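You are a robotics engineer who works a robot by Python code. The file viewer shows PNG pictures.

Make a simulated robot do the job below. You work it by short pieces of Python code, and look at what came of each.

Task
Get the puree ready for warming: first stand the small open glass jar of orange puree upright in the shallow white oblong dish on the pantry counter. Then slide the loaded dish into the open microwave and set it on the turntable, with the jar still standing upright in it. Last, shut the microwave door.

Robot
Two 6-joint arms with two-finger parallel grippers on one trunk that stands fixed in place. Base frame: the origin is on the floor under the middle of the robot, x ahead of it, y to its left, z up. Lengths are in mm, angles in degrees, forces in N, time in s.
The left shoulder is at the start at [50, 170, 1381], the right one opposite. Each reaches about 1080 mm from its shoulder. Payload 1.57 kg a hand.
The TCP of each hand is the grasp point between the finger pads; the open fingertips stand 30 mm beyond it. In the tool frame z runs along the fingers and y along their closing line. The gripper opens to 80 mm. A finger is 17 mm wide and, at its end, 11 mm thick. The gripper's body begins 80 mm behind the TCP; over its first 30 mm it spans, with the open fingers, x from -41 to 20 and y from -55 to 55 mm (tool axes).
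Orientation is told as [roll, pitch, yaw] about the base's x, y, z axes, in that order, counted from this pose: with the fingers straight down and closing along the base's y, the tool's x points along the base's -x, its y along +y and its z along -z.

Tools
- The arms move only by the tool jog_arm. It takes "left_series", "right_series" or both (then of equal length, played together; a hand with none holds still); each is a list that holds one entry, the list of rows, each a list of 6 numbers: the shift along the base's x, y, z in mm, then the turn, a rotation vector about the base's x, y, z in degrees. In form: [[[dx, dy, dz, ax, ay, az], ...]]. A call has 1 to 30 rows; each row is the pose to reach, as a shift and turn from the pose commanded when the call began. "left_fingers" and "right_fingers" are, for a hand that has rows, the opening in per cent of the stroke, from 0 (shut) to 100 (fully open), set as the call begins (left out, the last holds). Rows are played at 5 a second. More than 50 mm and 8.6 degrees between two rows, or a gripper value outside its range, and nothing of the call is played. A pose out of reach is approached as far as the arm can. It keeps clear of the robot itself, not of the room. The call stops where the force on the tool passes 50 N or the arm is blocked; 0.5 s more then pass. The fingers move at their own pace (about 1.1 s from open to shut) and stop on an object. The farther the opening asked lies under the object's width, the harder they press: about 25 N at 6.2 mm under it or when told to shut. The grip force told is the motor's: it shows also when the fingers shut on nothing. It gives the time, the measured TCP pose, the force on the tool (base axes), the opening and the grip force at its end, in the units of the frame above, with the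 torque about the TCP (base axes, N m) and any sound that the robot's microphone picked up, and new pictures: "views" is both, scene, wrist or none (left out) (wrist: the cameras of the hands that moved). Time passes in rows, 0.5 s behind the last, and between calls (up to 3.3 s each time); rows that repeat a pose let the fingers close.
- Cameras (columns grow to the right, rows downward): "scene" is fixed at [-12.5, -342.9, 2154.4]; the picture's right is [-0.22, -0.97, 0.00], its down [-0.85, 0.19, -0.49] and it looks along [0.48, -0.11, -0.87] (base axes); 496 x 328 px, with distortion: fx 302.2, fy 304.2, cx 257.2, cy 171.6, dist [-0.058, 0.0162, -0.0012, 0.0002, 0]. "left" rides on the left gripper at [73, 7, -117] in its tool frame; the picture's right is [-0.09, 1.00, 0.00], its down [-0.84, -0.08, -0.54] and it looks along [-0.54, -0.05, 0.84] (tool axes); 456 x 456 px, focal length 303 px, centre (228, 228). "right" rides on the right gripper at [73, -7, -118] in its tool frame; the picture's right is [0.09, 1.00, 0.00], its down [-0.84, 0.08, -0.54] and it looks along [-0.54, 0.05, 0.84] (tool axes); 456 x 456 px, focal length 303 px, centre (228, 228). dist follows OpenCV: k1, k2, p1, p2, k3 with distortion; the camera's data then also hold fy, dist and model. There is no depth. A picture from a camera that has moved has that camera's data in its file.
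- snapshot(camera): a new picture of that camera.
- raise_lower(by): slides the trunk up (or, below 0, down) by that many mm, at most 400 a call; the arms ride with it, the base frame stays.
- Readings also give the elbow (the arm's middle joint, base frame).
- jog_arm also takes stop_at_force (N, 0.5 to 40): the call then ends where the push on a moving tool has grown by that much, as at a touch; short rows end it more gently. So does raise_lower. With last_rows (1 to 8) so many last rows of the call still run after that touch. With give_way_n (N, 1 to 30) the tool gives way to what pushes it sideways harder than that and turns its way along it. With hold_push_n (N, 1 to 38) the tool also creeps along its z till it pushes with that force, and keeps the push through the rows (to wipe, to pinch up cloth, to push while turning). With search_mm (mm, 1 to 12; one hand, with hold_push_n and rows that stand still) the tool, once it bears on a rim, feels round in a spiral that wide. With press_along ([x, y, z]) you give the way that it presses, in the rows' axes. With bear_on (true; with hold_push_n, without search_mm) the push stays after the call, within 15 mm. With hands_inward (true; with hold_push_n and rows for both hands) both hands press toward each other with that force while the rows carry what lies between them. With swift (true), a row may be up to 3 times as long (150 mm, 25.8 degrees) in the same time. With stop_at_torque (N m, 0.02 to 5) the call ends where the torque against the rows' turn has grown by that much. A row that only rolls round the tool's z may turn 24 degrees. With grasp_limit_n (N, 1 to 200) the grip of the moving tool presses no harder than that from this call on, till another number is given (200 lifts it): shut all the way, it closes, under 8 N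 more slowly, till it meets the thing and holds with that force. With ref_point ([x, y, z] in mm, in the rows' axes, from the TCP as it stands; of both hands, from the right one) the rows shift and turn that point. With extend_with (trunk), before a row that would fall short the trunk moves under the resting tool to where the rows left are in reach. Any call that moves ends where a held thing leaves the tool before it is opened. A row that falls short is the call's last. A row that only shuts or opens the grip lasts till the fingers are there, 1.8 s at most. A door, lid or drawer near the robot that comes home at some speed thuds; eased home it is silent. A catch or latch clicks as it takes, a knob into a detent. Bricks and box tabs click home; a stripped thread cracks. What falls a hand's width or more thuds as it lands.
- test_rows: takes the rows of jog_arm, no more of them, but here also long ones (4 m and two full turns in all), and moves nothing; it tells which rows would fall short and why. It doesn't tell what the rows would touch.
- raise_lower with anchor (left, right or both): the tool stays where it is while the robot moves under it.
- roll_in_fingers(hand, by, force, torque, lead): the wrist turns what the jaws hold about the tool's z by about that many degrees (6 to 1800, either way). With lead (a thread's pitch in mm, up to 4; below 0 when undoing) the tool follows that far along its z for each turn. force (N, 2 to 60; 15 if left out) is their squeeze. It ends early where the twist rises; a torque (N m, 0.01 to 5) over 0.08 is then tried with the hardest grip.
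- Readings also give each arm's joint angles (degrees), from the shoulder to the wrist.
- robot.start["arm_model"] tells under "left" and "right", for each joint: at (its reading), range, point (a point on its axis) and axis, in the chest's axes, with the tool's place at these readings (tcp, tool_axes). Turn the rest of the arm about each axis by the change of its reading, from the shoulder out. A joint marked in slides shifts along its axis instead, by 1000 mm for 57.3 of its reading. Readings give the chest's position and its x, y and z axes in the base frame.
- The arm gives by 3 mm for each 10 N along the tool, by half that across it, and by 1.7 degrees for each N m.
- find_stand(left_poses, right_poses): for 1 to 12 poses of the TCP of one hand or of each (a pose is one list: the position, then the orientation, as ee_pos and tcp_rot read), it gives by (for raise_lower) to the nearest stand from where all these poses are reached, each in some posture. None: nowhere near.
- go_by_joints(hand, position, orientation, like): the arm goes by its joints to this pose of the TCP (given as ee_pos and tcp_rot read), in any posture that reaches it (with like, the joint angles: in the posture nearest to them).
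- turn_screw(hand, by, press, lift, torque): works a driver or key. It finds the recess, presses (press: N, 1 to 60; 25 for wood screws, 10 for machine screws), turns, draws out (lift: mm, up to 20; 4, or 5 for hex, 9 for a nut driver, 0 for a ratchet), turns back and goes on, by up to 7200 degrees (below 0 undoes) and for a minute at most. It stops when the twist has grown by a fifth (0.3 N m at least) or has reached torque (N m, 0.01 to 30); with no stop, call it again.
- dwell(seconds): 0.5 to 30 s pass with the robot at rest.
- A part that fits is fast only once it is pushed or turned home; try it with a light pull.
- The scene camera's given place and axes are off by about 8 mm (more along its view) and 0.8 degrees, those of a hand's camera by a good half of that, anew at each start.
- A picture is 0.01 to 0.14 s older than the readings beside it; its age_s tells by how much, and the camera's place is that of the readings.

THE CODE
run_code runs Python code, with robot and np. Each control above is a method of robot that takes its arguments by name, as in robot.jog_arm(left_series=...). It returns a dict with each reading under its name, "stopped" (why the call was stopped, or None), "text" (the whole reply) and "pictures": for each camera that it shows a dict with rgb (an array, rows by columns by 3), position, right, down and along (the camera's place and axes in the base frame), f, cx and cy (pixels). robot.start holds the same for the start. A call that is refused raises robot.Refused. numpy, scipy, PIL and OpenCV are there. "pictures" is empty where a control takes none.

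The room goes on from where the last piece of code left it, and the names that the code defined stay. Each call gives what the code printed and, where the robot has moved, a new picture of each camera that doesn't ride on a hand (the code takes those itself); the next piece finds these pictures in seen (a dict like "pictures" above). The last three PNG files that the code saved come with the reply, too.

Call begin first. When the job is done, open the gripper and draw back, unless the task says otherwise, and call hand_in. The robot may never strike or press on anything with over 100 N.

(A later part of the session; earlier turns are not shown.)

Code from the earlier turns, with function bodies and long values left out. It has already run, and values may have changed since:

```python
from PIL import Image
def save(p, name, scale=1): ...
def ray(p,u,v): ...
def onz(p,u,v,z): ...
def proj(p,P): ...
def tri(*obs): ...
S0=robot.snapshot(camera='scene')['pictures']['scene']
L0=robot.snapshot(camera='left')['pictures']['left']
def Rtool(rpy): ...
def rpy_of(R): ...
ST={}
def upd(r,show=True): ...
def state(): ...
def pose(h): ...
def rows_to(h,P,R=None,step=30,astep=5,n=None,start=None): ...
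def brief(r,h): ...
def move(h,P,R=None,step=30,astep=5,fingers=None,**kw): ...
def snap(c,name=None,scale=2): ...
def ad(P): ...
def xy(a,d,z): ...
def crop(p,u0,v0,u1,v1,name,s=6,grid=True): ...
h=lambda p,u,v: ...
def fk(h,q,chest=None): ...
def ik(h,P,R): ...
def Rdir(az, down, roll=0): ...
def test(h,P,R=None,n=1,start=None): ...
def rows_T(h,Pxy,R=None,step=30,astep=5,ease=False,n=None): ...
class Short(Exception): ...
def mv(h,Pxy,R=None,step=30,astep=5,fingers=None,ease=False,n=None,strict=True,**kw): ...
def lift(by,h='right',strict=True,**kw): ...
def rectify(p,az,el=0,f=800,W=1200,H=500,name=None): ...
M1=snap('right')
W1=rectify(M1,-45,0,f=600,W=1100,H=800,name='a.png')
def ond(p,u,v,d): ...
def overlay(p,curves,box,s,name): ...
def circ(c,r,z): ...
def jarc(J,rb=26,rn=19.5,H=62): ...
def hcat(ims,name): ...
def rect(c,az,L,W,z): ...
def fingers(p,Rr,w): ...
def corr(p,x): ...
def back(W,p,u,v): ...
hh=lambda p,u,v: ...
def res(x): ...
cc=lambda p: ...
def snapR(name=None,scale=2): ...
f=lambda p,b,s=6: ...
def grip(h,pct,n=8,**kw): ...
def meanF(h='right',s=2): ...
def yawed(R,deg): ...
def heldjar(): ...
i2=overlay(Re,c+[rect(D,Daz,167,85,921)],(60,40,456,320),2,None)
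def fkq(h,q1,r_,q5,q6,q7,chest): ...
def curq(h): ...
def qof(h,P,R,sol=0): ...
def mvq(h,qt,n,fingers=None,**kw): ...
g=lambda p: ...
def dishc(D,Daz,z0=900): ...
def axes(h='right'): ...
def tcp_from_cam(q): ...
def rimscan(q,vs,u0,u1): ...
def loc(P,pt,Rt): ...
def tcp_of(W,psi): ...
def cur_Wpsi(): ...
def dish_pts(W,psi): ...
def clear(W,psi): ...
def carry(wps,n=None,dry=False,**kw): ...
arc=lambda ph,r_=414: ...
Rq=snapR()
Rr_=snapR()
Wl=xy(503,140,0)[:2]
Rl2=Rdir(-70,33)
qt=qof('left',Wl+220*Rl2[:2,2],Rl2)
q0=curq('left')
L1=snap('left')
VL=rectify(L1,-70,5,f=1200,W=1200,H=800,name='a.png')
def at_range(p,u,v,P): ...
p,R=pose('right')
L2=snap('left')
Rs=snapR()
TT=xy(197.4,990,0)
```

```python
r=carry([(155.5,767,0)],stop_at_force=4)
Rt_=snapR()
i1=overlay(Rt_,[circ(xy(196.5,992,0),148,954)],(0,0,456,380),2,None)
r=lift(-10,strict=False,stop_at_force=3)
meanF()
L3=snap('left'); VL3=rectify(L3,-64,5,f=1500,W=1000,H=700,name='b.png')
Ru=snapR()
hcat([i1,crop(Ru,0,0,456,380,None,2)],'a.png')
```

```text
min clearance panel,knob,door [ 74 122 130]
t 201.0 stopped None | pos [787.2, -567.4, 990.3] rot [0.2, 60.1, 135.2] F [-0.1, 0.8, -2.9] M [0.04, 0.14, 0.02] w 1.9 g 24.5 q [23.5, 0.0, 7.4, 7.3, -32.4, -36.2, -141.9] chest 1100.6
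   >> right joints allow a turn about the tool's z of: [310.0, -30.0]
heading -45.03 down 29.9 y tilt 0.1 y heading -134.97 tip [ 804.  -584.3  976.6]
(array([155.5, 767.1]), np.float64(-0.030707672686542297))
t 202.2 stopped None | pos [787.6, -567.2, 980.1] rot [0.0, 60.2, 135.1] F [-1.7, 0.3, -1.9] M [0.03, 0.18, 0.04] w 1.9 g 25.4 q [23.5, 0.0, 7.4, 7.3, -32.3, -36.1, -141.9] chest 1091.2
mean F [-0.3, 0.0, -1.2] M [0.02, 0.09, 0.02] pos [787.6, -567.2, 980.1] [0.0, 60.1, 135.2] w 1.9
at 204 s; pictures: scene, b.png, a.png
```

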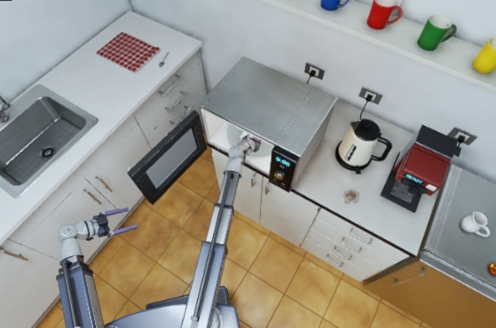

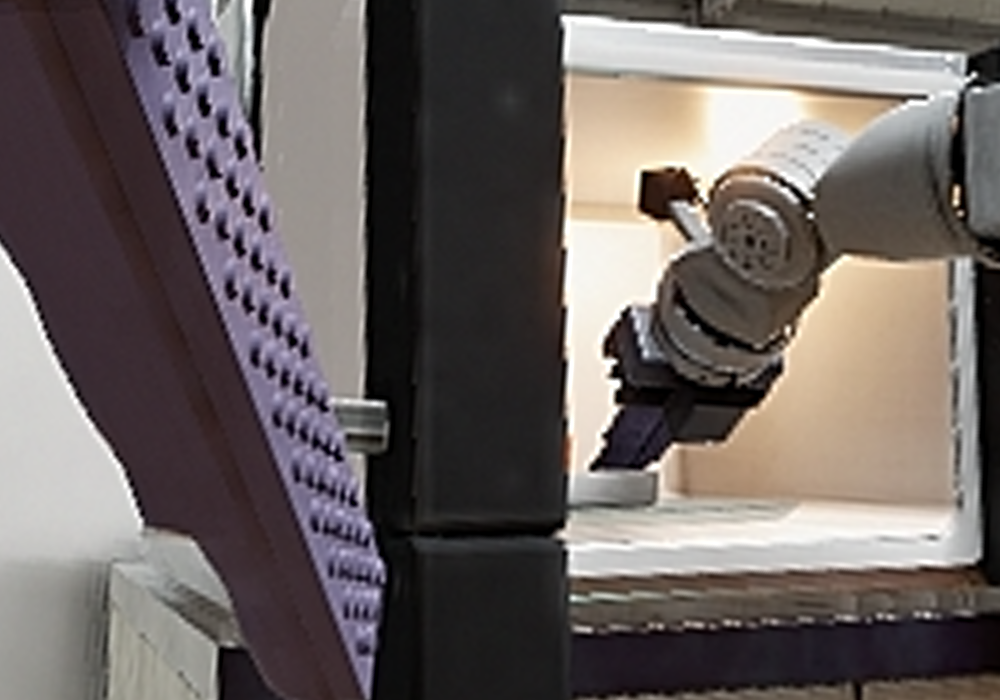

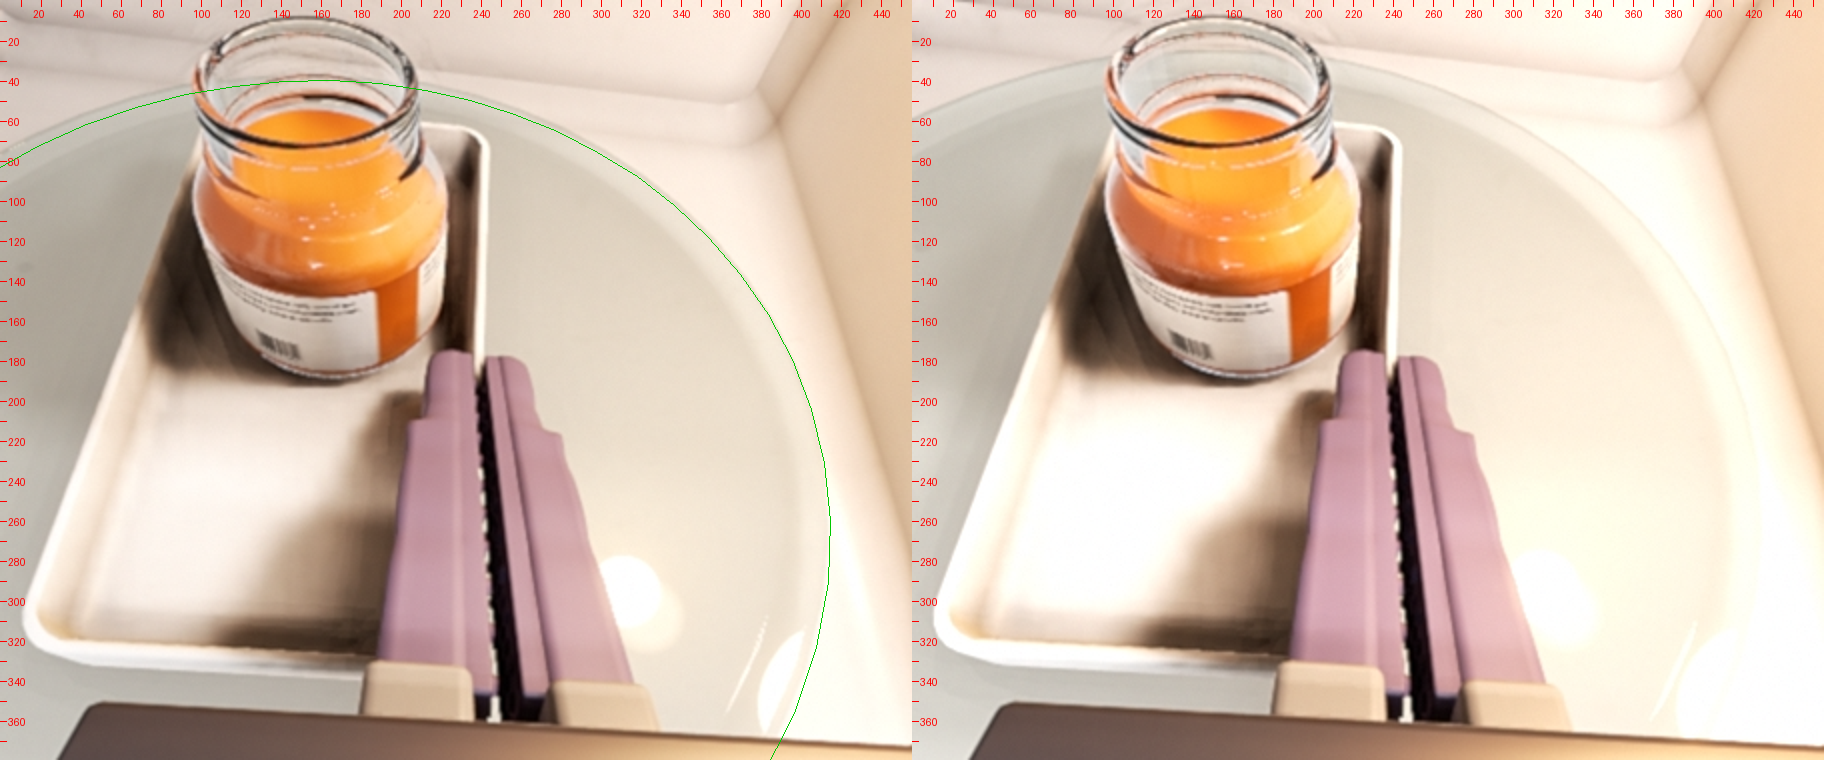

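```python
for i in range(4):
    r=lift(-1,strict=False,stop_at_force=6)
    F=meanF(s=2)
    if F[2]>-0.4 or r['stopped']: break
```

```text
t 204.8 stopped None | pos [787.4, -566.7, 979.9] rot [-0.2, 59.9, 135.0] F [0.1, -0.2, -1.4] M [0.01, 0.04, -0.02] w 1.9 g 25.3 q [23.5, 0.0, 7.4, 7.3, -32.2, -36.3, -141.9] chest 1091.4
mean F [-0.2, 0.2, -2.0] M [-0.03, 0.06, -0.04] pos [788.7, -566.5, 981.0] [-0.1, 59.9, 135.1] w 1.9
t 207.8 stopped the force on the tool changed by as much as was asked; the commanded pose is now the measured one | pos [787.7, -566.9, 978.7] rot [-0.1, 60.2, 135.0] F [0.8, -0.6, 4.1] M [0.13, 0.14, 0.01] w 1.9 g 24.5 q [23.5, 0.0, 7.4, 7.3, -32.4, -36.0, -141.8] chest 1087.9
   >> stopped: the force on the tool changed by as much as was asked; the commanded pose is now the measured one
mean F [1.9, -0.7, 2.9] M [0.12, 0.08, -0.01] pos [787.5, -566.8, 978.7] [-0.1, 60.2, 135.0] w 1.9
at 210 s; pictures: scene
```

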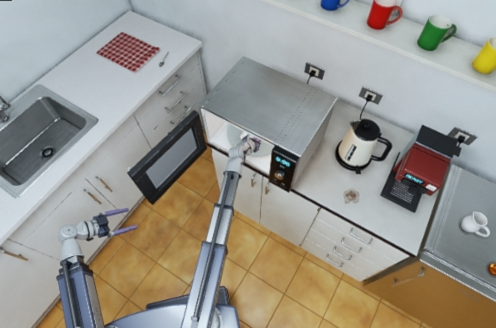

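```python
r=grip('right',16,n=6)
meanF(s=1)
Rv=snapR()
r=lift(8,stop_at_force=3)
r=carry([(155.5,745,0)],stop_at_force=3)
r=lift(12,stop_at_force=3);axes()
Rw=snapR()
L4=snap('left'); VL4=rectify(L4,-64,5,f=1500,W=1000,H=700,name='b.png')
hcat([crop(Rv,0,0,456,380,None,2),crop(Rw,0,0,456,380,None,2)],'a.png')
```

```text
t 211.7 stopped None | pos [787.8, -567.1, 978.5] rot [-0.1, 60.3, 135.0] F [-0.1, 0.4, 0.0] M [0.02, 0.01, -0.03] w 13.0 g 0.1 q [23.5, 0.0, 7.4, 7.3, -32.4, -36.0, -141.8] chest 1087.9
   >> right joints allow a turn about the tool's z of: [310.0, -30.0]
mean F [-0.5, 0.0, -0.5] M [-0.01, -0.01, -0.01] pos [787.8, -567.1, 978.5] [-0.1, 60.2, 135.0] w 13.0
t 213.9 stopped None | pos [788.9, -567.2, 987.1] rot [-0.1, 60.3, 135.0] F [0.2, -0.2, 0.7] M [0.03, -0.02, -0.01] w 13.0 g 0.1 q [23.5, 0.0, 7.4, 7.3, -32.5, -35.9, -141.7] chest 1096.5
min clearance panel,knob,door [ 74 122 129]
t 215.4 stopped None | pos [771.3, -552.6, 987.8] rot [-0.2, 60.4, 135.1] F [0.2, 0.5, 0.0] M [0.01, 0.03, 0.01] w 13.0 g 0.0 q [22.9, 0.0, 6.8, 6.7, -33.4, -36.2, -140.7] chest 1096.5
   >> right joints allow a turn about the tool's z of: [310.0, -30.0]
heading -44.67 down 29.6 y tilt -0.1 y heading -134.73 tip [ 788.3 -569.4  974.2]
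(array([153.5, 744.9]), np.float64(0.3300182911594169))
t 216.9 stopped None | pos [772.5, -550.3, 999.6] rot [-0.2, 60.3, 134.9] F [0.7, -0.7, -0.3] M [0.0, 0.0, 0.01] w 13.0 g 0.1 q [22.9, 0.0, 6.8, 6.7, -33.2, -36.3, -140.8] chest 1107.6
heading -44.87 down 29.7 y tilt -0.1 y heading -134.93 tip [ 789.4 -567.2  986. ]
at 217 s; pictures: scene, b.png, a.png
```

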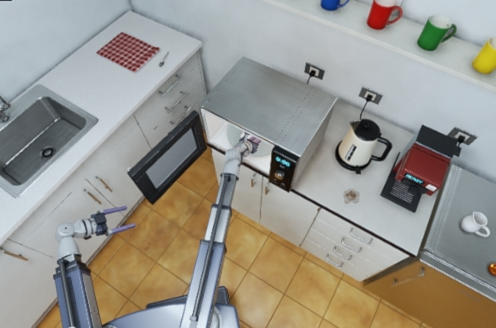

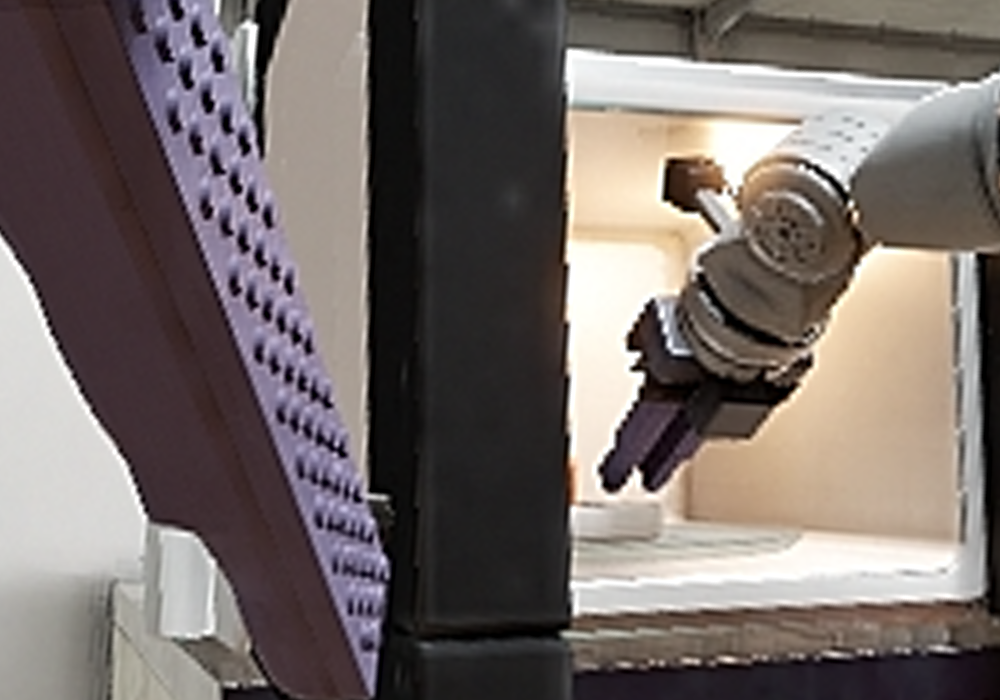

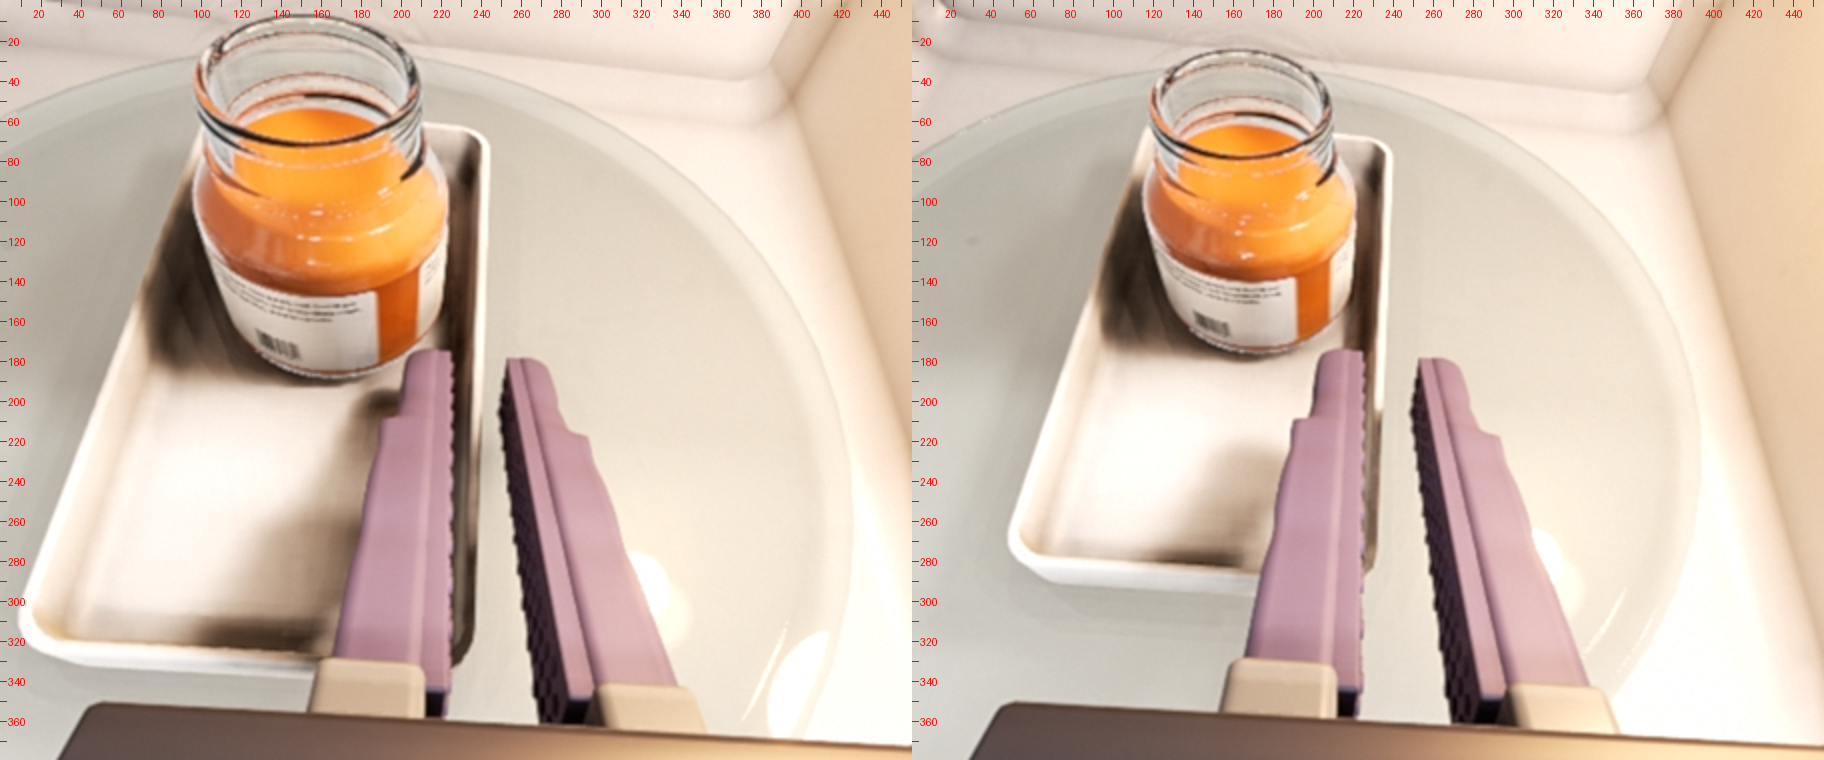

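```python
r=carry([(155,650,0)],stop_at_force=3)
r=grip('right',100,n=5)
Rx=snapR()
Dm=xy(196.5,991.5,0)
i1=overlay(Rx,[circ(xy(196.5,992,0),149,955),rect(Dm,-45,167,85,972)],(0,0,456,300),2,None)
r=carry([(155,505,0)])
r=mv('right',xy(160,690,0),Rdir(-45,10,180))
Ry=snapR()
i2=overlay(Ry,[circ(xy(196.5,992,0),149,955),rect(Dm,-45,167,85,972)],(0,0,456,300),2,None)
hcat([i1,i2],'a.png')
```

```text
min clearance panel,knob,door [ 75 121 129]
t 221.4 stopped None | pos [703.6, -487.8, 998.5] rot [-0.2, 60.3, 134.9] F [0.4, 0.2, 0.3] M [-0.01, 0.01, -0.04] w 13.0 g 0.0 q [19.4, 0.0, 4.3, 4.2, -36.9, -38.3, -136.1] chest 1107.6
   >> right joints allow a turn about the tool's z of: [300.0, -30.0]
heading -44.87 down 29.7 y tilt -0.1 y heading -134.93 tip [ 720.5 -504.7  984.9]
(array([152.2, 651.3]), np.float64(0.13024692564704524))
t 223.6 stopped None | pos [703.1, -487.9, 998.6] rot [0.0, 60.3, 134.8] F [-1.2, -0.1, 0.5] M [0.01, 0.03, -0.03] w 79.8 g 0.0 q [19.3, 0.0, 4.3, 4.2, -37.4, -38.6, -135.6] chest 1107.6
   >> right joints allow a turn about the tool's z of: [300.0, -30.0]
min clearance panel,knob,door [ 78 119 131]
t 227.9 stopped None | pos [602.0, -381.8, 999.2] rot [-0.1, 60.5, 134.9] F [0.1, -0.3, -0.7] M [-0.01, -0.01, -0.02] w 79.8 g 0.0 q [10.4, 0.0, 0.7, 0.6, -45.1, -44.4, -125.4] chest 1107.6
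   >> right joints allow a turn about the tool's z of: [290.0, -40.0]
heading -44.99 down 29.5 y tilt -0.05 y heading -135.01 tip [ 618.9 -398.7  985.7]
(array([155.7, 504.2]), np.float64(0.014895516814519323))
Traceback (most recent call last):
  File "code41", line 8, in <module>
    r=mv('right',xy(160,690,0),Rdir(-45,10,180))
  File "code9", line 23, in mv
    if 'every row is in reach' not in t: raise Short(t)
                                         ^^^^^^^^^^^^^^
Short: right hand would fall short: row 3, 4 (row 3: joint 2, 3 at its end (1 is at the shoulder); short by 8.0 mm and 2.0 degrees; no clear posture reaches the last pose from here; it does with the tool turned by [-2.0, 2.0, -15.0] degrees about the base axes; with extend_with the robot looks for a place from which the rows are in reach)
at 228 s; pictures: scene
```

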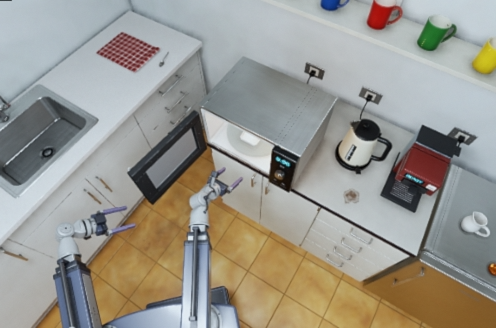

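```python
i1.save('c.png')
r=mv('right',xy(160,715,0),Rdir(-45,15,180))
Ry=snapR()
i2=overlay(Ry,[circ(xy(196.5,992,0),149,955),rect(Dm,-45,167,85,972)],(0,0,456,300),2,None)
hcat([i1,i2],'c.png')
# park right: tool down first, then round to the right
q0=curq('right');print(q0)
r=mvq('right',[q0[0],425,-20,-85,-125],20)
r=mvq('right',[75,425,0,-90,-100],22)
print(ad(pose('right')[0]))
Wl=xy(720,330,0)[:2]; Rl2=Rdir(-85,33)
qt=qof('left',Wl+220*Rl2[:2,2],Rl2); print(curq('left'),qt)
q0=curq('left')
for s in np.linspace(0,1,5):
    p,R=fkq('left',*(q0+(qt-q0)*s),ST['chest position'][2]); print(ad(p),ad(p-220*R[:,2]))
r=mvq('left',qt,14)
L5=snap('left')
VL5=rectify(L5,-85,0,f=650,W=1100,H=800,name='a.png');print(ad(L5['position']))
```

```text
t 229.0 stopped None | pos [618.2, -392.0, 1051.0] rot [-0.1, 74.8, 135.1] F [-0.1, -0.9, -0.8] M [0.01, -0.01, 0.0] w 79.8 g 0.1 q [9.9, 0.0, 0.7, 0.6, -64.5, -37.6, -110.6] chest 1107.6
   >> right joints allow a turn about the tool's z of: [280.0, -60.0]
[   9.9  423.9  -64.6  -37.7 -110.6]
t 233.8 stopped None | pos [474.1, -320.1, 903.8] rot [8.0, 19.4, 117.4] F [0.9, -0.4, -0.7] M [-0.02, -0.02, 0.02] w 79.8 g 0.0 q [9.8, 0.0, 0.7, 0.7, -20.2, -85.0, -125.0] chest 1107.6
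   >> right joints allow a turn about the tool's z of: [290.0, -40.0]
t 238.8 stopped None | pos [160.9, -580.5, 888.8] rot [0.0, -0.5, 25.0] F [0.8, -0.7, 0.0] M [0.02, 0.01, 0.02] w 79.8 g 0.0 q [75.2, 0.0, 0.8, 0.7, 0.5, -90.1, -100.2] chest 1108.4
   >> right joints allow a turn about the tool's z of: [270.0, -70.0]
[-296.7  524.2  888.8]
[ 12.  412.2  56.7 -82.9 -85.6] [  8.6 700.4  56.9 -93.1 -92. ]
[425.  307.1 988.5] [ 501.6  139.3 1108.4]
[470.4 346.5 988.2] [ 558.1  184.5 1108.4]
[515. 387. 988.] [ 613.4  231.3 1108.4]
[558.6 428.5 988.1] [ 667.4  279.8 1108.4]
[601.3 471.2 988.4] [ 720.   330.  1108.4]
t 242.5 stopped None | pos [758.6, 91.9, 989.6] rot [0.3, -57.1, -85.4] F [0.4, -0.1, -0.5] M [0.0, -0.01, 0.0] w 80.0 g 0.1 q [8.8, 0.0, 8.4, 8.8, 57.0, -93.3, -92.3] chest 1108.4
   >> left joints allow a turn about the tool's z of: [80.0, -260.0]
[694.4 369.5 992. ]
at 243 s; pictures: scene, c.png, a.png
```

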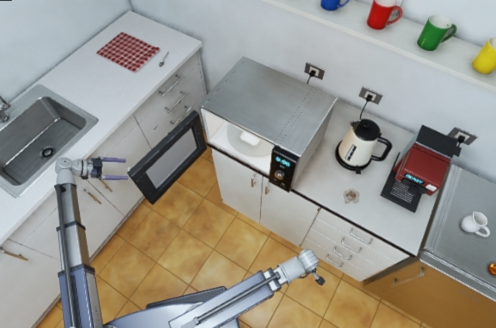

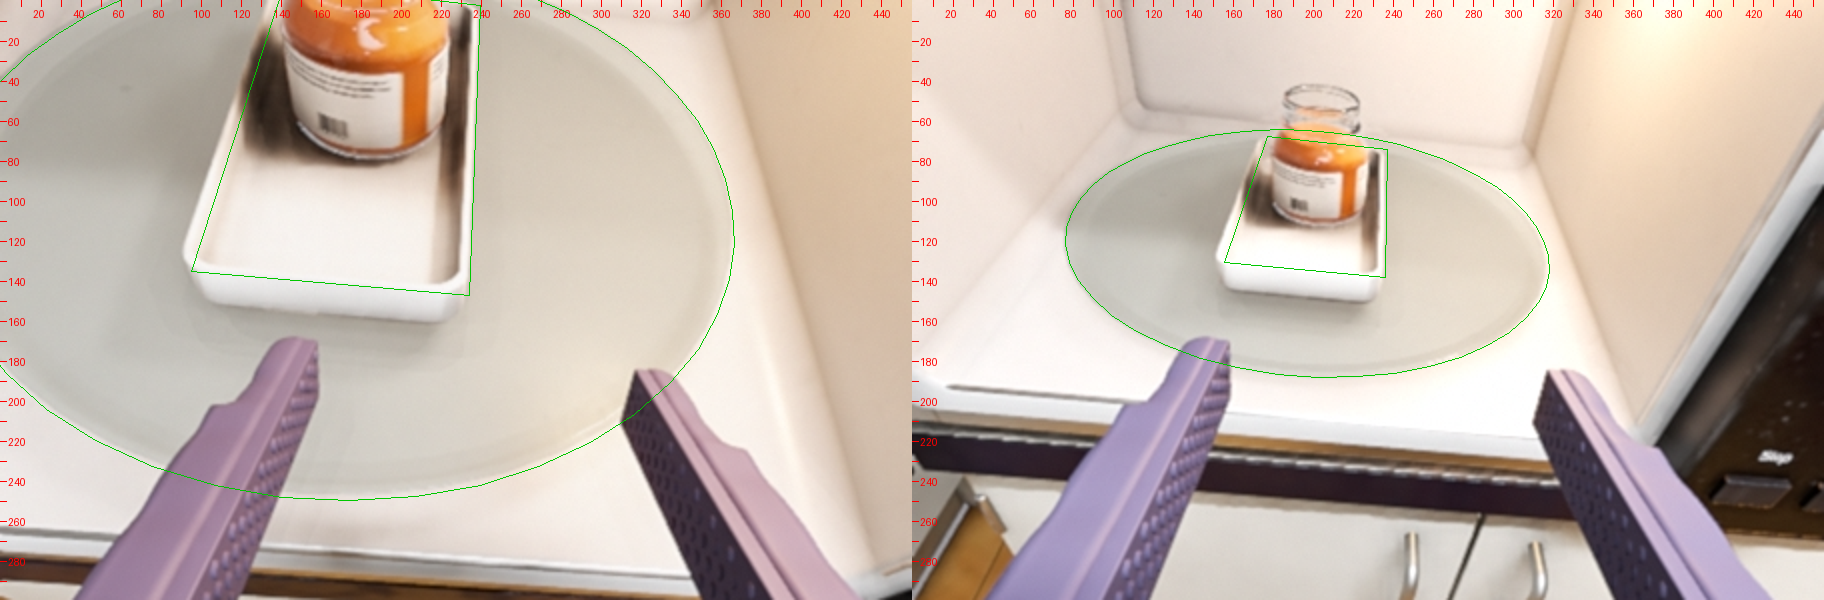

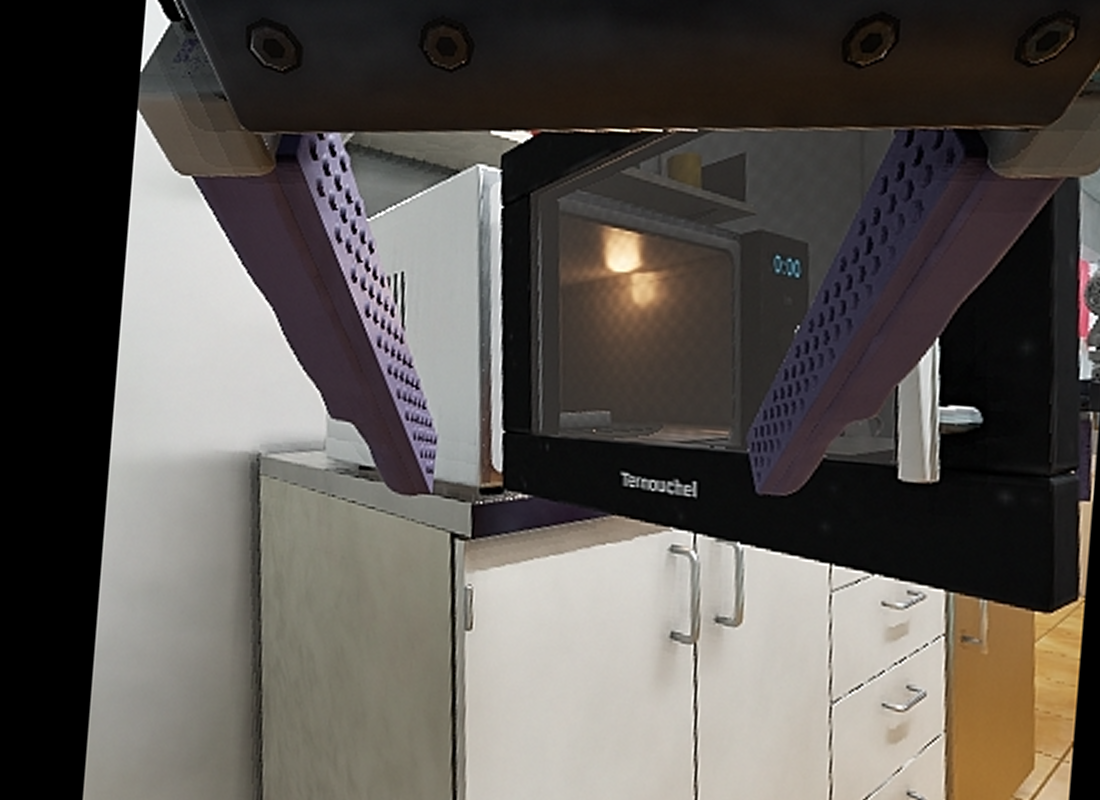

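```python
def T_(n,*o):
    P,e=tri(*o);print(n,ad(P),e);return ad(P)
T_('seam at tip outer',(VL5,1057,473),(VL,408,596))
T_('seam at tip inner',(VL5,1077,470),(VL,528,597))
for z in (912,916,920):
    print(z,[ad(onz(VL5,u,v,z)) for u,v in [(503,490),(780,551),(1055,611),(1077,603)]])
for z in (960,965,970):
    print(z,[ad(onz(VL5,u,v,z)) for u,v in [(503,432),(1057,473),(918,481)]])
print('scene bottom inner',ad(onz(S0,458/3,610/3,914)),ad(onz(S0,620/3,447/3,914)),'top',[ad(onz(S0,u/3,v/3,1185)) for u,v in [(388,518),(398,533),(580,335),(595,342)]])
print('left0 top face',[ad(onz(L0,u/2,v/2,1185)) for u,v in [(218,0),(0,345),(540,0),(0,625)]])
print('mw front left', ond(VL5,488,480,840),ond(VL5,490,168,840))
_,u_,v_=back(W1,M1,188,400);print('door inner edge at hinge',ond(cc(M1),u_,v_,825))
```

```text
seam at tip outer [420.7 427.9 966.4] [0.9, 0.9]
seam at tip inner [394.2 427.6 965.4] [1.0, 1.0]
912 [array([355.1, 838.9, 912. ]), array([379.7, 554.9, 912. ]), array([389.4, 435.2, 912. ]), array([370.7, 432.2, 912. ])]
916 [array([372. , 815.4, 916. ]), array([395.5, 545.7, 916. ]), array([404.6, 431.9, 916. ]), array([386.9, 429.1, 916. ])]
920 [array([389., 792., 920.]), array([411.2, 536.4, 920. ]), array([419.9, 428.6, 920. ]), array([403.1, 425.9, 920. ])]
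960 [array([312.6, 897.6, 960. ]), array([341. , 444.9, 960. ]), array([418. , 472.7, 960. ])]
965 [array([372.3, 815.1, 965. ]), array([396.3, 433.1, 965. ]), array([461.2, 456.6, 965. ])]
970 [array([432. , 732.6, 970. ]), array([451.5, 421.3, 970. ]), array([504.4, 440.5, 970. ])]
scene bottom inner [427.9 434.8 914. ] [395.5 795.7 914. ] top [array([ 435.9,  436.3, 1185. ]), array([ 410.6,  427.7, 1185. ]), array([ 412.3,  791.1, 1185. ]), array([ 387. ,  792.3, 1185. ])]
left0 top face [array([ 383.8,  597.2, 1185. ]), array([ 377.9,  660.3, 1185. ]), array([ 414.1,  572. , 1185. ]), array([ 399.3,  728. , 1185. ])]
mw front left [370.4 840.  922. ] [ 368.3  840.  1195.5]
door inner edge at hinge [ 379.2  825.  1041.7]
at 243 s; pictures: none, as the robot has not moved
```

```python
HG=np.array([394.,806.]); TILT=20
def door_pose(th,rho,off,psi):
    t=np.radians(th); tip=HG+rho*np.array([-np.cos(t),-np.sin(t)])+off*np.array([np.sin(t),-np.cos(t)])
    f=np.array([np.sin(np.radians(psi)),np.cos(np.radians(psi))])
    T=tip-f*30*np.cos(np.radians(TILT))
    return xy(T[0],T[1],0)[:2],Rdir(psi-45,TILT)
for th in (93.5,70,45,20,0):
    P,Rm_=door_pose(th,220,0,-th*.73); print(th,qof('left',P,Rm_))
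P,Rm_=door_pose(93.5,220,45,-68)
r=mv('left',P,Rm_,step=20,astep=3,fingers=0)
r=lift(951.5-ST['left_ee_pos'][2],h='left')
L6=snap('left')
VL6=rectify(L6,-113,0,f=500,W=1000,H=700,name='a.png');print(ad(L6['position']));axes('left')
```

```text
93.5 [  -6.2  749.9   69.2 -106.   -96. ]
70 [-12.2 638.6  69.9 -84.2 -87.9]
45 [-23.7 577.8  65.8 -56.6 -76.1]
20 [-36.3 595.6  47.4 -30.4 -51.6]
0 [-43.4 656.5   4.3 -20.1  -4.6]
t 245.3 stopped None | pos [745.9, -69.8, 1033.9] rot [-1.1, -69.9, -112.1] F [-0.4, -0.4, -0.5] M [0.02, 0.01, 0.02] w 0.1 g 18.4 q [-3.6, 0.0, 10.7, 11.1, 68.8, -108.4, -96.6] chest 1108.4
   >> left joints allow a turn about the tool's z of: [70.0, -260.0]
t 246.8 stopped None | pos [747.5, -70.5, 951.2] rot [-1.1, -69.9, -112.1] F [0.5, 0.3, -0.6] M [-0.01, -0.01, -0.01] w 0.1 g 18.5 q [-3.7, 0.0, 10.7, 11.1, 68.9, -108.3, -96.6] chest 1027.0
[606.9 533.8 922.9]
heading -113.27 down 20.1 y tilt -0.38 y heading -23.13 tip [737.3 -94.2 941.8]
at 247 s; pictures: scene, a.png
```

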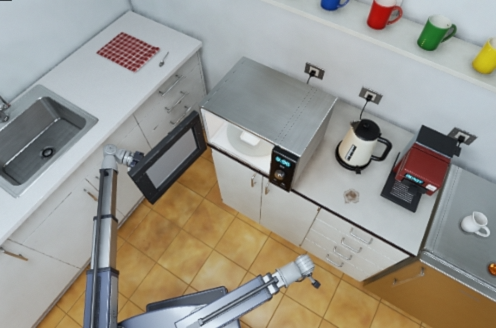

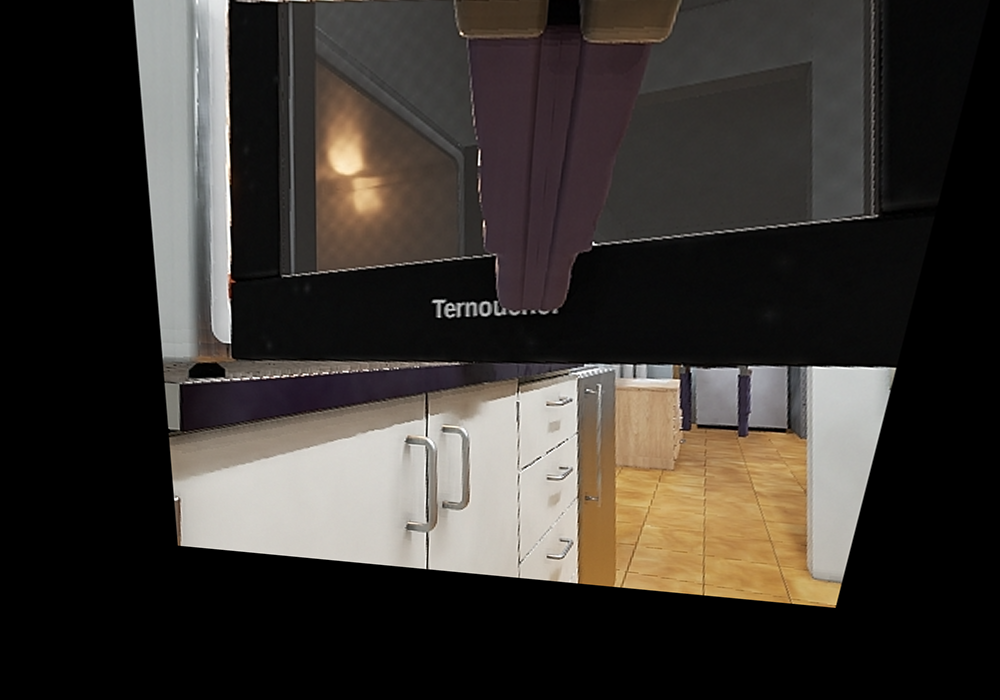

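```python
def push(path,**kw):
    p0,Ra=pose('left'); z=ad(Ra[:,2]); ps0=np.degrees(np.arctan2(z[0],z[1])); rows=[]
    for th,rho,off,psi in path:
        P,_=door_pose(th,rho,off,psi); rows.append([float(x) for x in np.r_[P-p0[:2],0,0,0,psi-ps0]])
    t=robot.test_rows(left_series=[rows])['text']
    if 'every row is in reach' not in t: raise Short(t)
    r=upd(robot.jog_arm(left_series=[rows],**kw),False);brief(r,'left')
    p,R=pose('left'); tip=ad(p+30*R[:,2]); v=tip[:2]-HG
    print('tip',tip,'theta',round(np.degrees(np.arctan2(-v[1],-v[0])),1),'rho',round(np.linalg.norm(v)))
    return r
r=push([(93.5,220,o,-68) for o in np.linspace(40,0,9)]+[(th,220,0,-th*.727) for th in np.linspace(92.5,70,18)],stop_at_force=10)
L7=snap('left'); rectify(L7,-96,0,f=500,W=1000,H=700,name='a.png');
```

```text
t 253.0 stopped None | pos [651.3, -168.8, 951.4] rot [-1.1, -70.1, -94.5] F [0.9, 0.0, -0.6] M [0.02, -0.01, 0.01] w 0.1 g 18.4 q [-12.1, 0.0, 6.6, 7.0, 69.9, -84.1, -87.4] chest 1026.9
   >> left joints allow a turn about the tool's z of: [80.0, -260.0]
tip [319.4 597.8 941.2] theta 70.3 rho 221
at 253 s; pictures: scene, a.png
```

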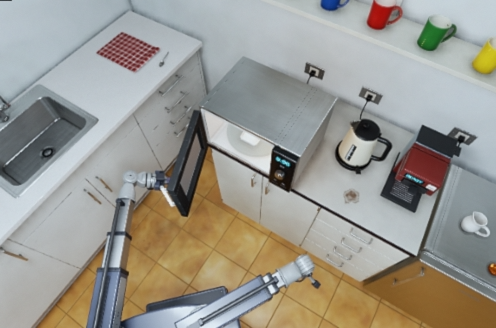

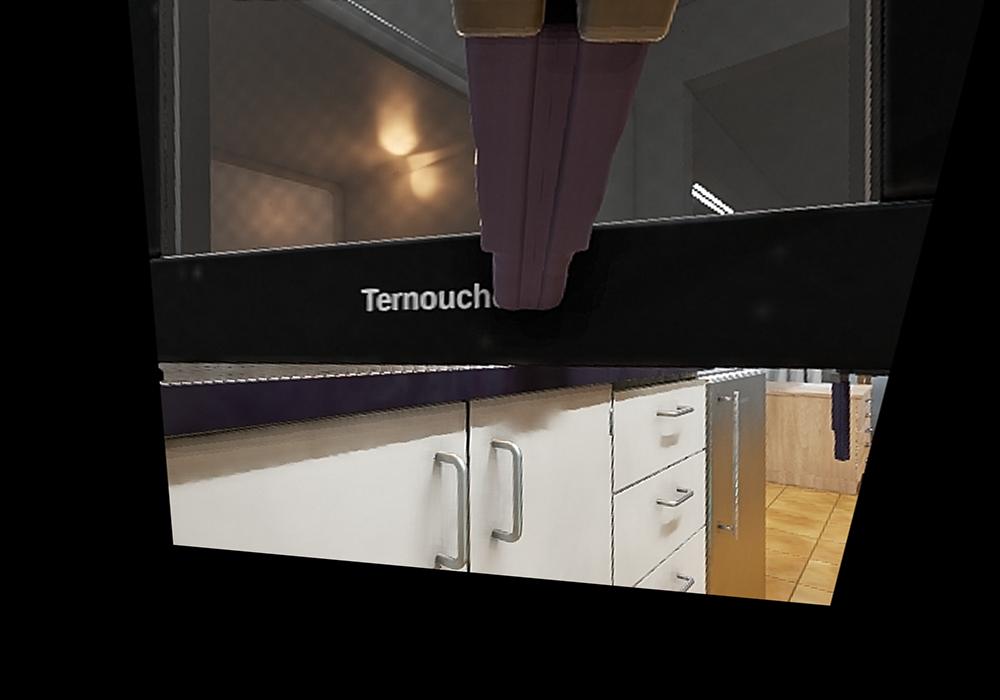

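```python
ths=np.linspace(68,10,30)
r=push([(th,np.interp(th,[10,55],[290,220]),0,-th*.727) for th in ths],stop_at_force=8)
L8=snap('left'); rectify(L8,-52,0,f=500,W=1000,H=700,name='a.png');
crop(robot.snapshot(camera='scene')['pictures']['scene'],150,60,340,230,'b.png',5)
```

```text
t 264.7 stopped None | pos [593.4, -437.1, 950.0] rot [-0.1, -69.9, -52.6] F [0.1, -0.5, 0.7] M [0.0, 0.01, 0.05] w 0.1 g 18.6 q [-46.6, 0.0, 5.8, 6.1, 16.0, -20.9, -17.0] chest 1026.9
   >> left joints allow a turn about the tool's z of: [150.0, -190.0]
tip [106.7 756.6 939.7] theta 9.8 rho 291
at 265 s; pictures: scene, a.png, b.png
```

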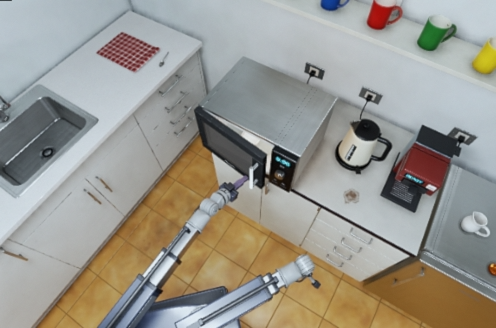

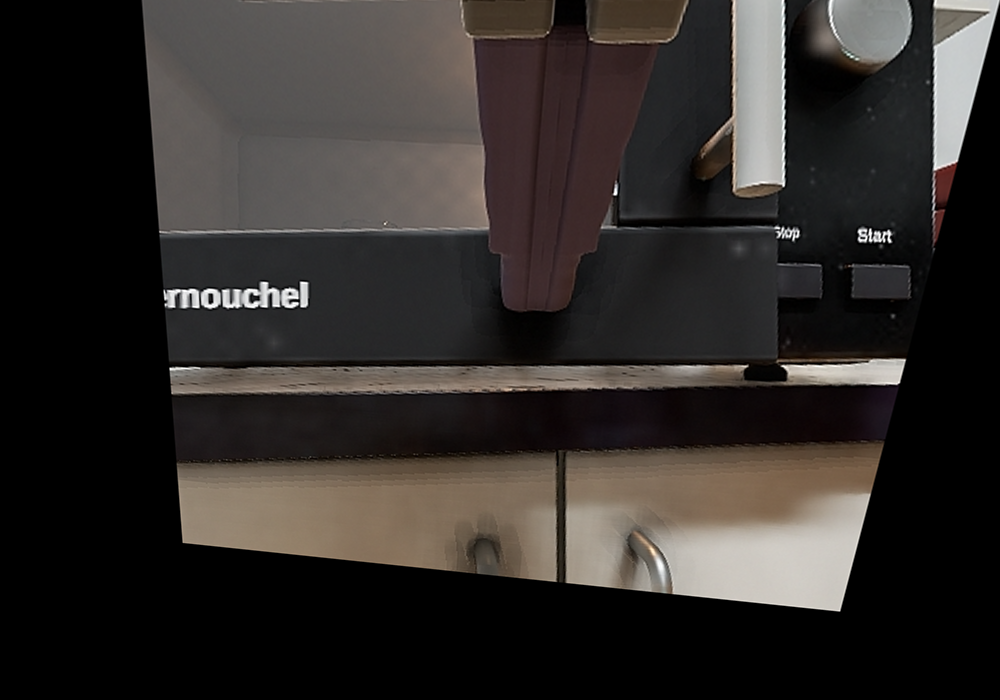

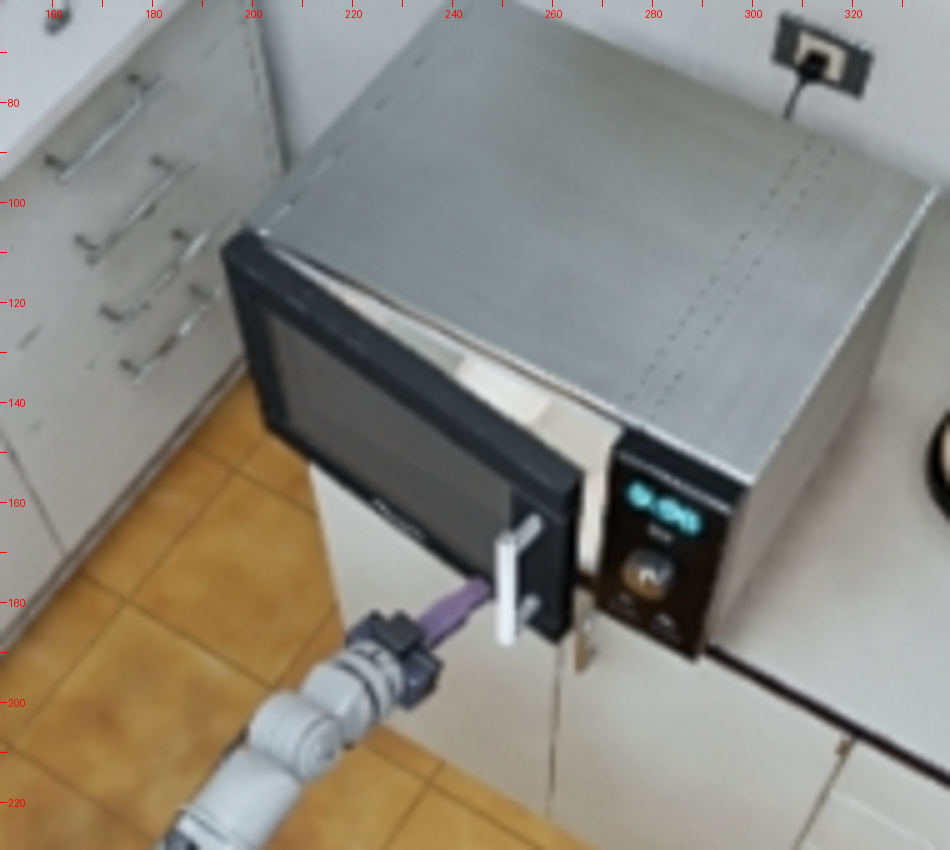

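```python
ths=np.r_[np.linspace(9.3,3,10),np.linspace(2.75,-1,20)]
r=push([(th,291,0,-max(th,0)*.727) for th in ths],stop_at_force=15)
meanF('left',1)
L9=snap('left'); rectify(L9,-45,0,f=500,W=1000,H=700,name='a.png');
crop(robot.snapshot(camera='scene')['pictures']['scene'],150,60,340,230,'b.png',5)
```

```text
t 270.3 stopped stopped in row 26 (left hand): the force on the tool changed by as much as was asked; the commanded pose now lies on the row's line, as far along as the tool got | pos [617.6, -471.0, 949.7] rot [-0.3, -69.7, -44.4] F [-4.0, 3.1, -2.1] M [0.06, 0.01, -0.02] w 0.1 g 18.7 q [-49.5, 0.0, 7.0, 7.3, -12.4, -20.8, 13.5] chest 1027.0
   >> left joints allow a turn about the tool's z of: [180.0, -160.0]
   >> heard: click
   >> stopped in row 26 (left hand): the force on the tool changed by as much as was asked; the commanded pose now lies on the row's line, as far along as the tool got
tip [103.8 797.9 939.3] theta 1.6 rho 290
mean F [-2.9, 2.6, -1.5] M [0.02, 0.05, -0.02] pos [617.6, -471.0, 949.7] [-0.3, -69.7, -44.4] w 0.1
at 271 s; pictures: scene, a.png, b.png
```

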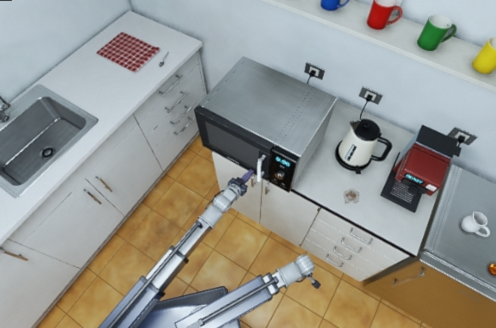

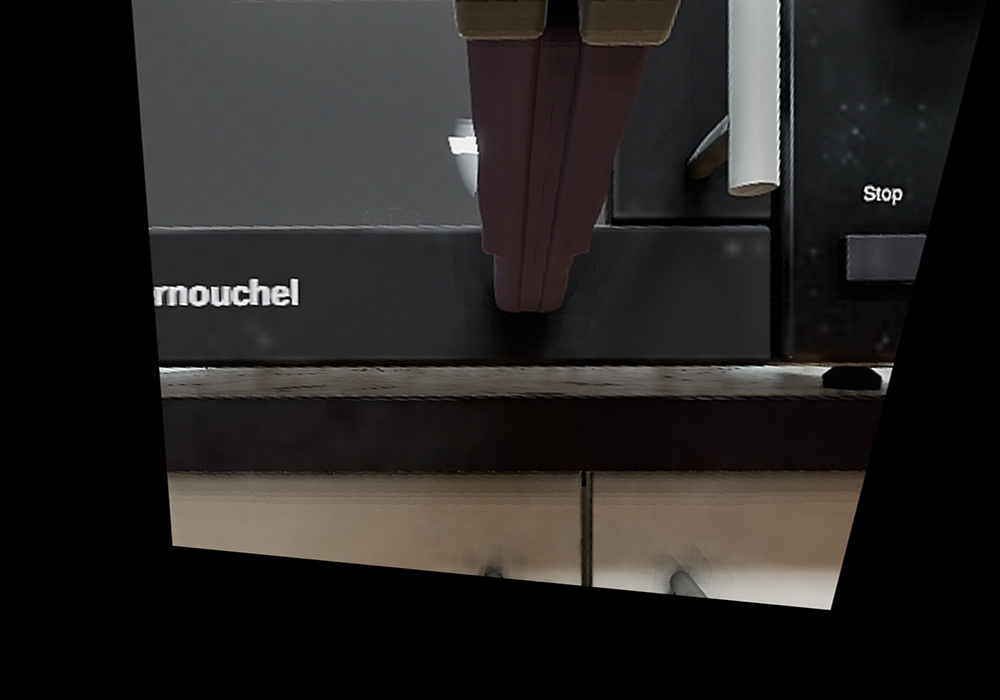

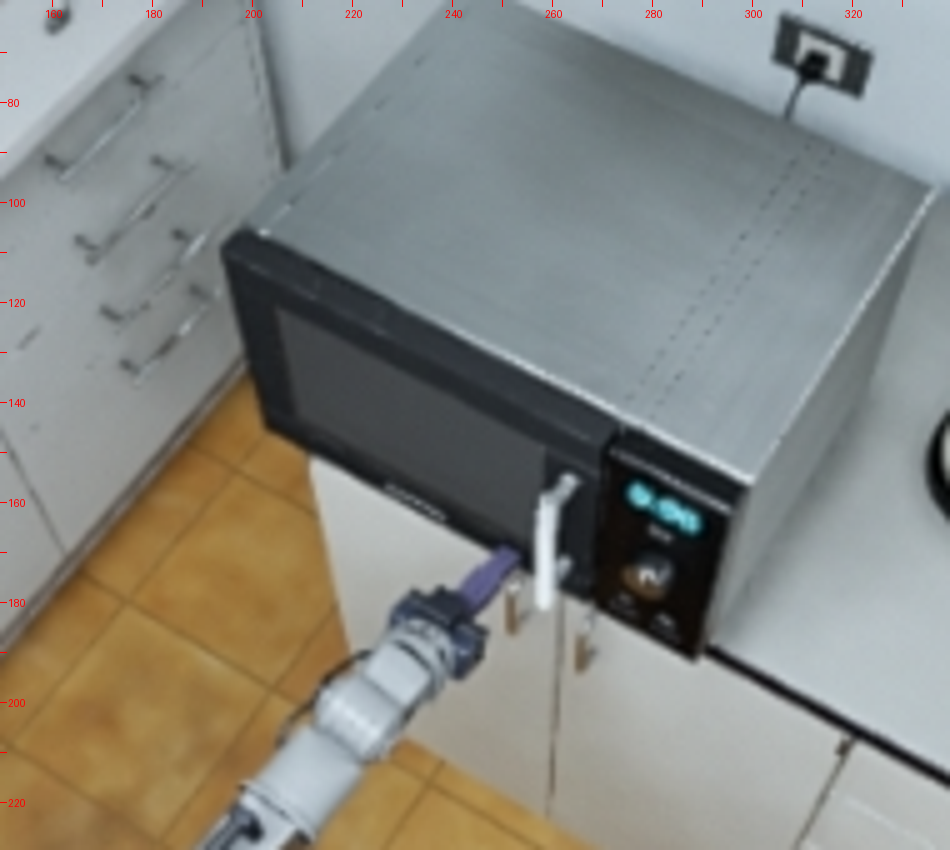

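```python
r=mv('left',xy(150,650,0),Rdir(-45,20),step=12,ease=True)
r=mv('left',xy(200,640,0),Rdir(-45,30),fingers=100)
r=lift(110,h='left')
meanF('left',3)
L10=snap('left'); V=rectify(L10,-45,0,f=600,W=1100,H=760,name='a.png')
Sf=robot.snapshot(camera='scene')['pictures']['scene']
hcat([crop(S0,150,40,496,300,None,3,False)],'x.png')
crop(Sf,150,40,496,300,'b.png',4,False)
im=V['rgb'][300:600,380:720].astype(float); lo,hi=np.percentile(im,[1,99.5]); Image.fromarray(np.clip((im-lo)/(hi-lo)*255,0,255).astype(np.uint8)).resize((1020,900),Image.BICUBIC).save('c.png')
print(ST['left_gripper_width'],ST['right_gripper_width'])
```

```text
t 275.3 stopped None | pos [566.2, -355.7, 952.7] rot [-0.2, -70.2, -44.6] F [-0.8, -0.1, -0.3] M [-0.01, -0.03, 0.0] w 0.1 g 18.6 q [-45.6, 0.0, 3.5, 3.8, -2.2, -19.8, 2.5] chest 1027.0
   >> left joints allow a turn about the tool's z of: [170.0, -170.0]
t 276.5 stopped None | pos [592.3, -309.7, 917.2] rot [-0.1, -60.0, -45.2] F [0.3, -0.2, 0.1] M [0.0, 0.01, 0.01] w 73.9 g 0.8 q [-40.0, 0.0, 3.7, 4.0, 9.5, -30.4, -10.8] chest 1027.0
   >> left joints allow a turn about the tool's z of: [160.0, -180.0]
t 278.3 stopped None | pos [593.7, -309.9, 1026.2] rot [-0.2, -60.1, -45.1] F [-0.4, -0.7, -0.3] M [-0.02, -0.01, 0.02] w 79.9 g 0.1 q [-40.0, 0.0, 3.7, 4.0, 9.3, -30.4, -10.5] chest 1136.7
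mean F [0.7, 0.2, -0.5] M [0.03, 0.0, 0.0] pos [593.7, -309.9, 1026.4] [-0.2, -60.1, -45.1] w 79.9
79.9 79.8
at 281 s; pictures: scene, x.png, b.png, c.png
```

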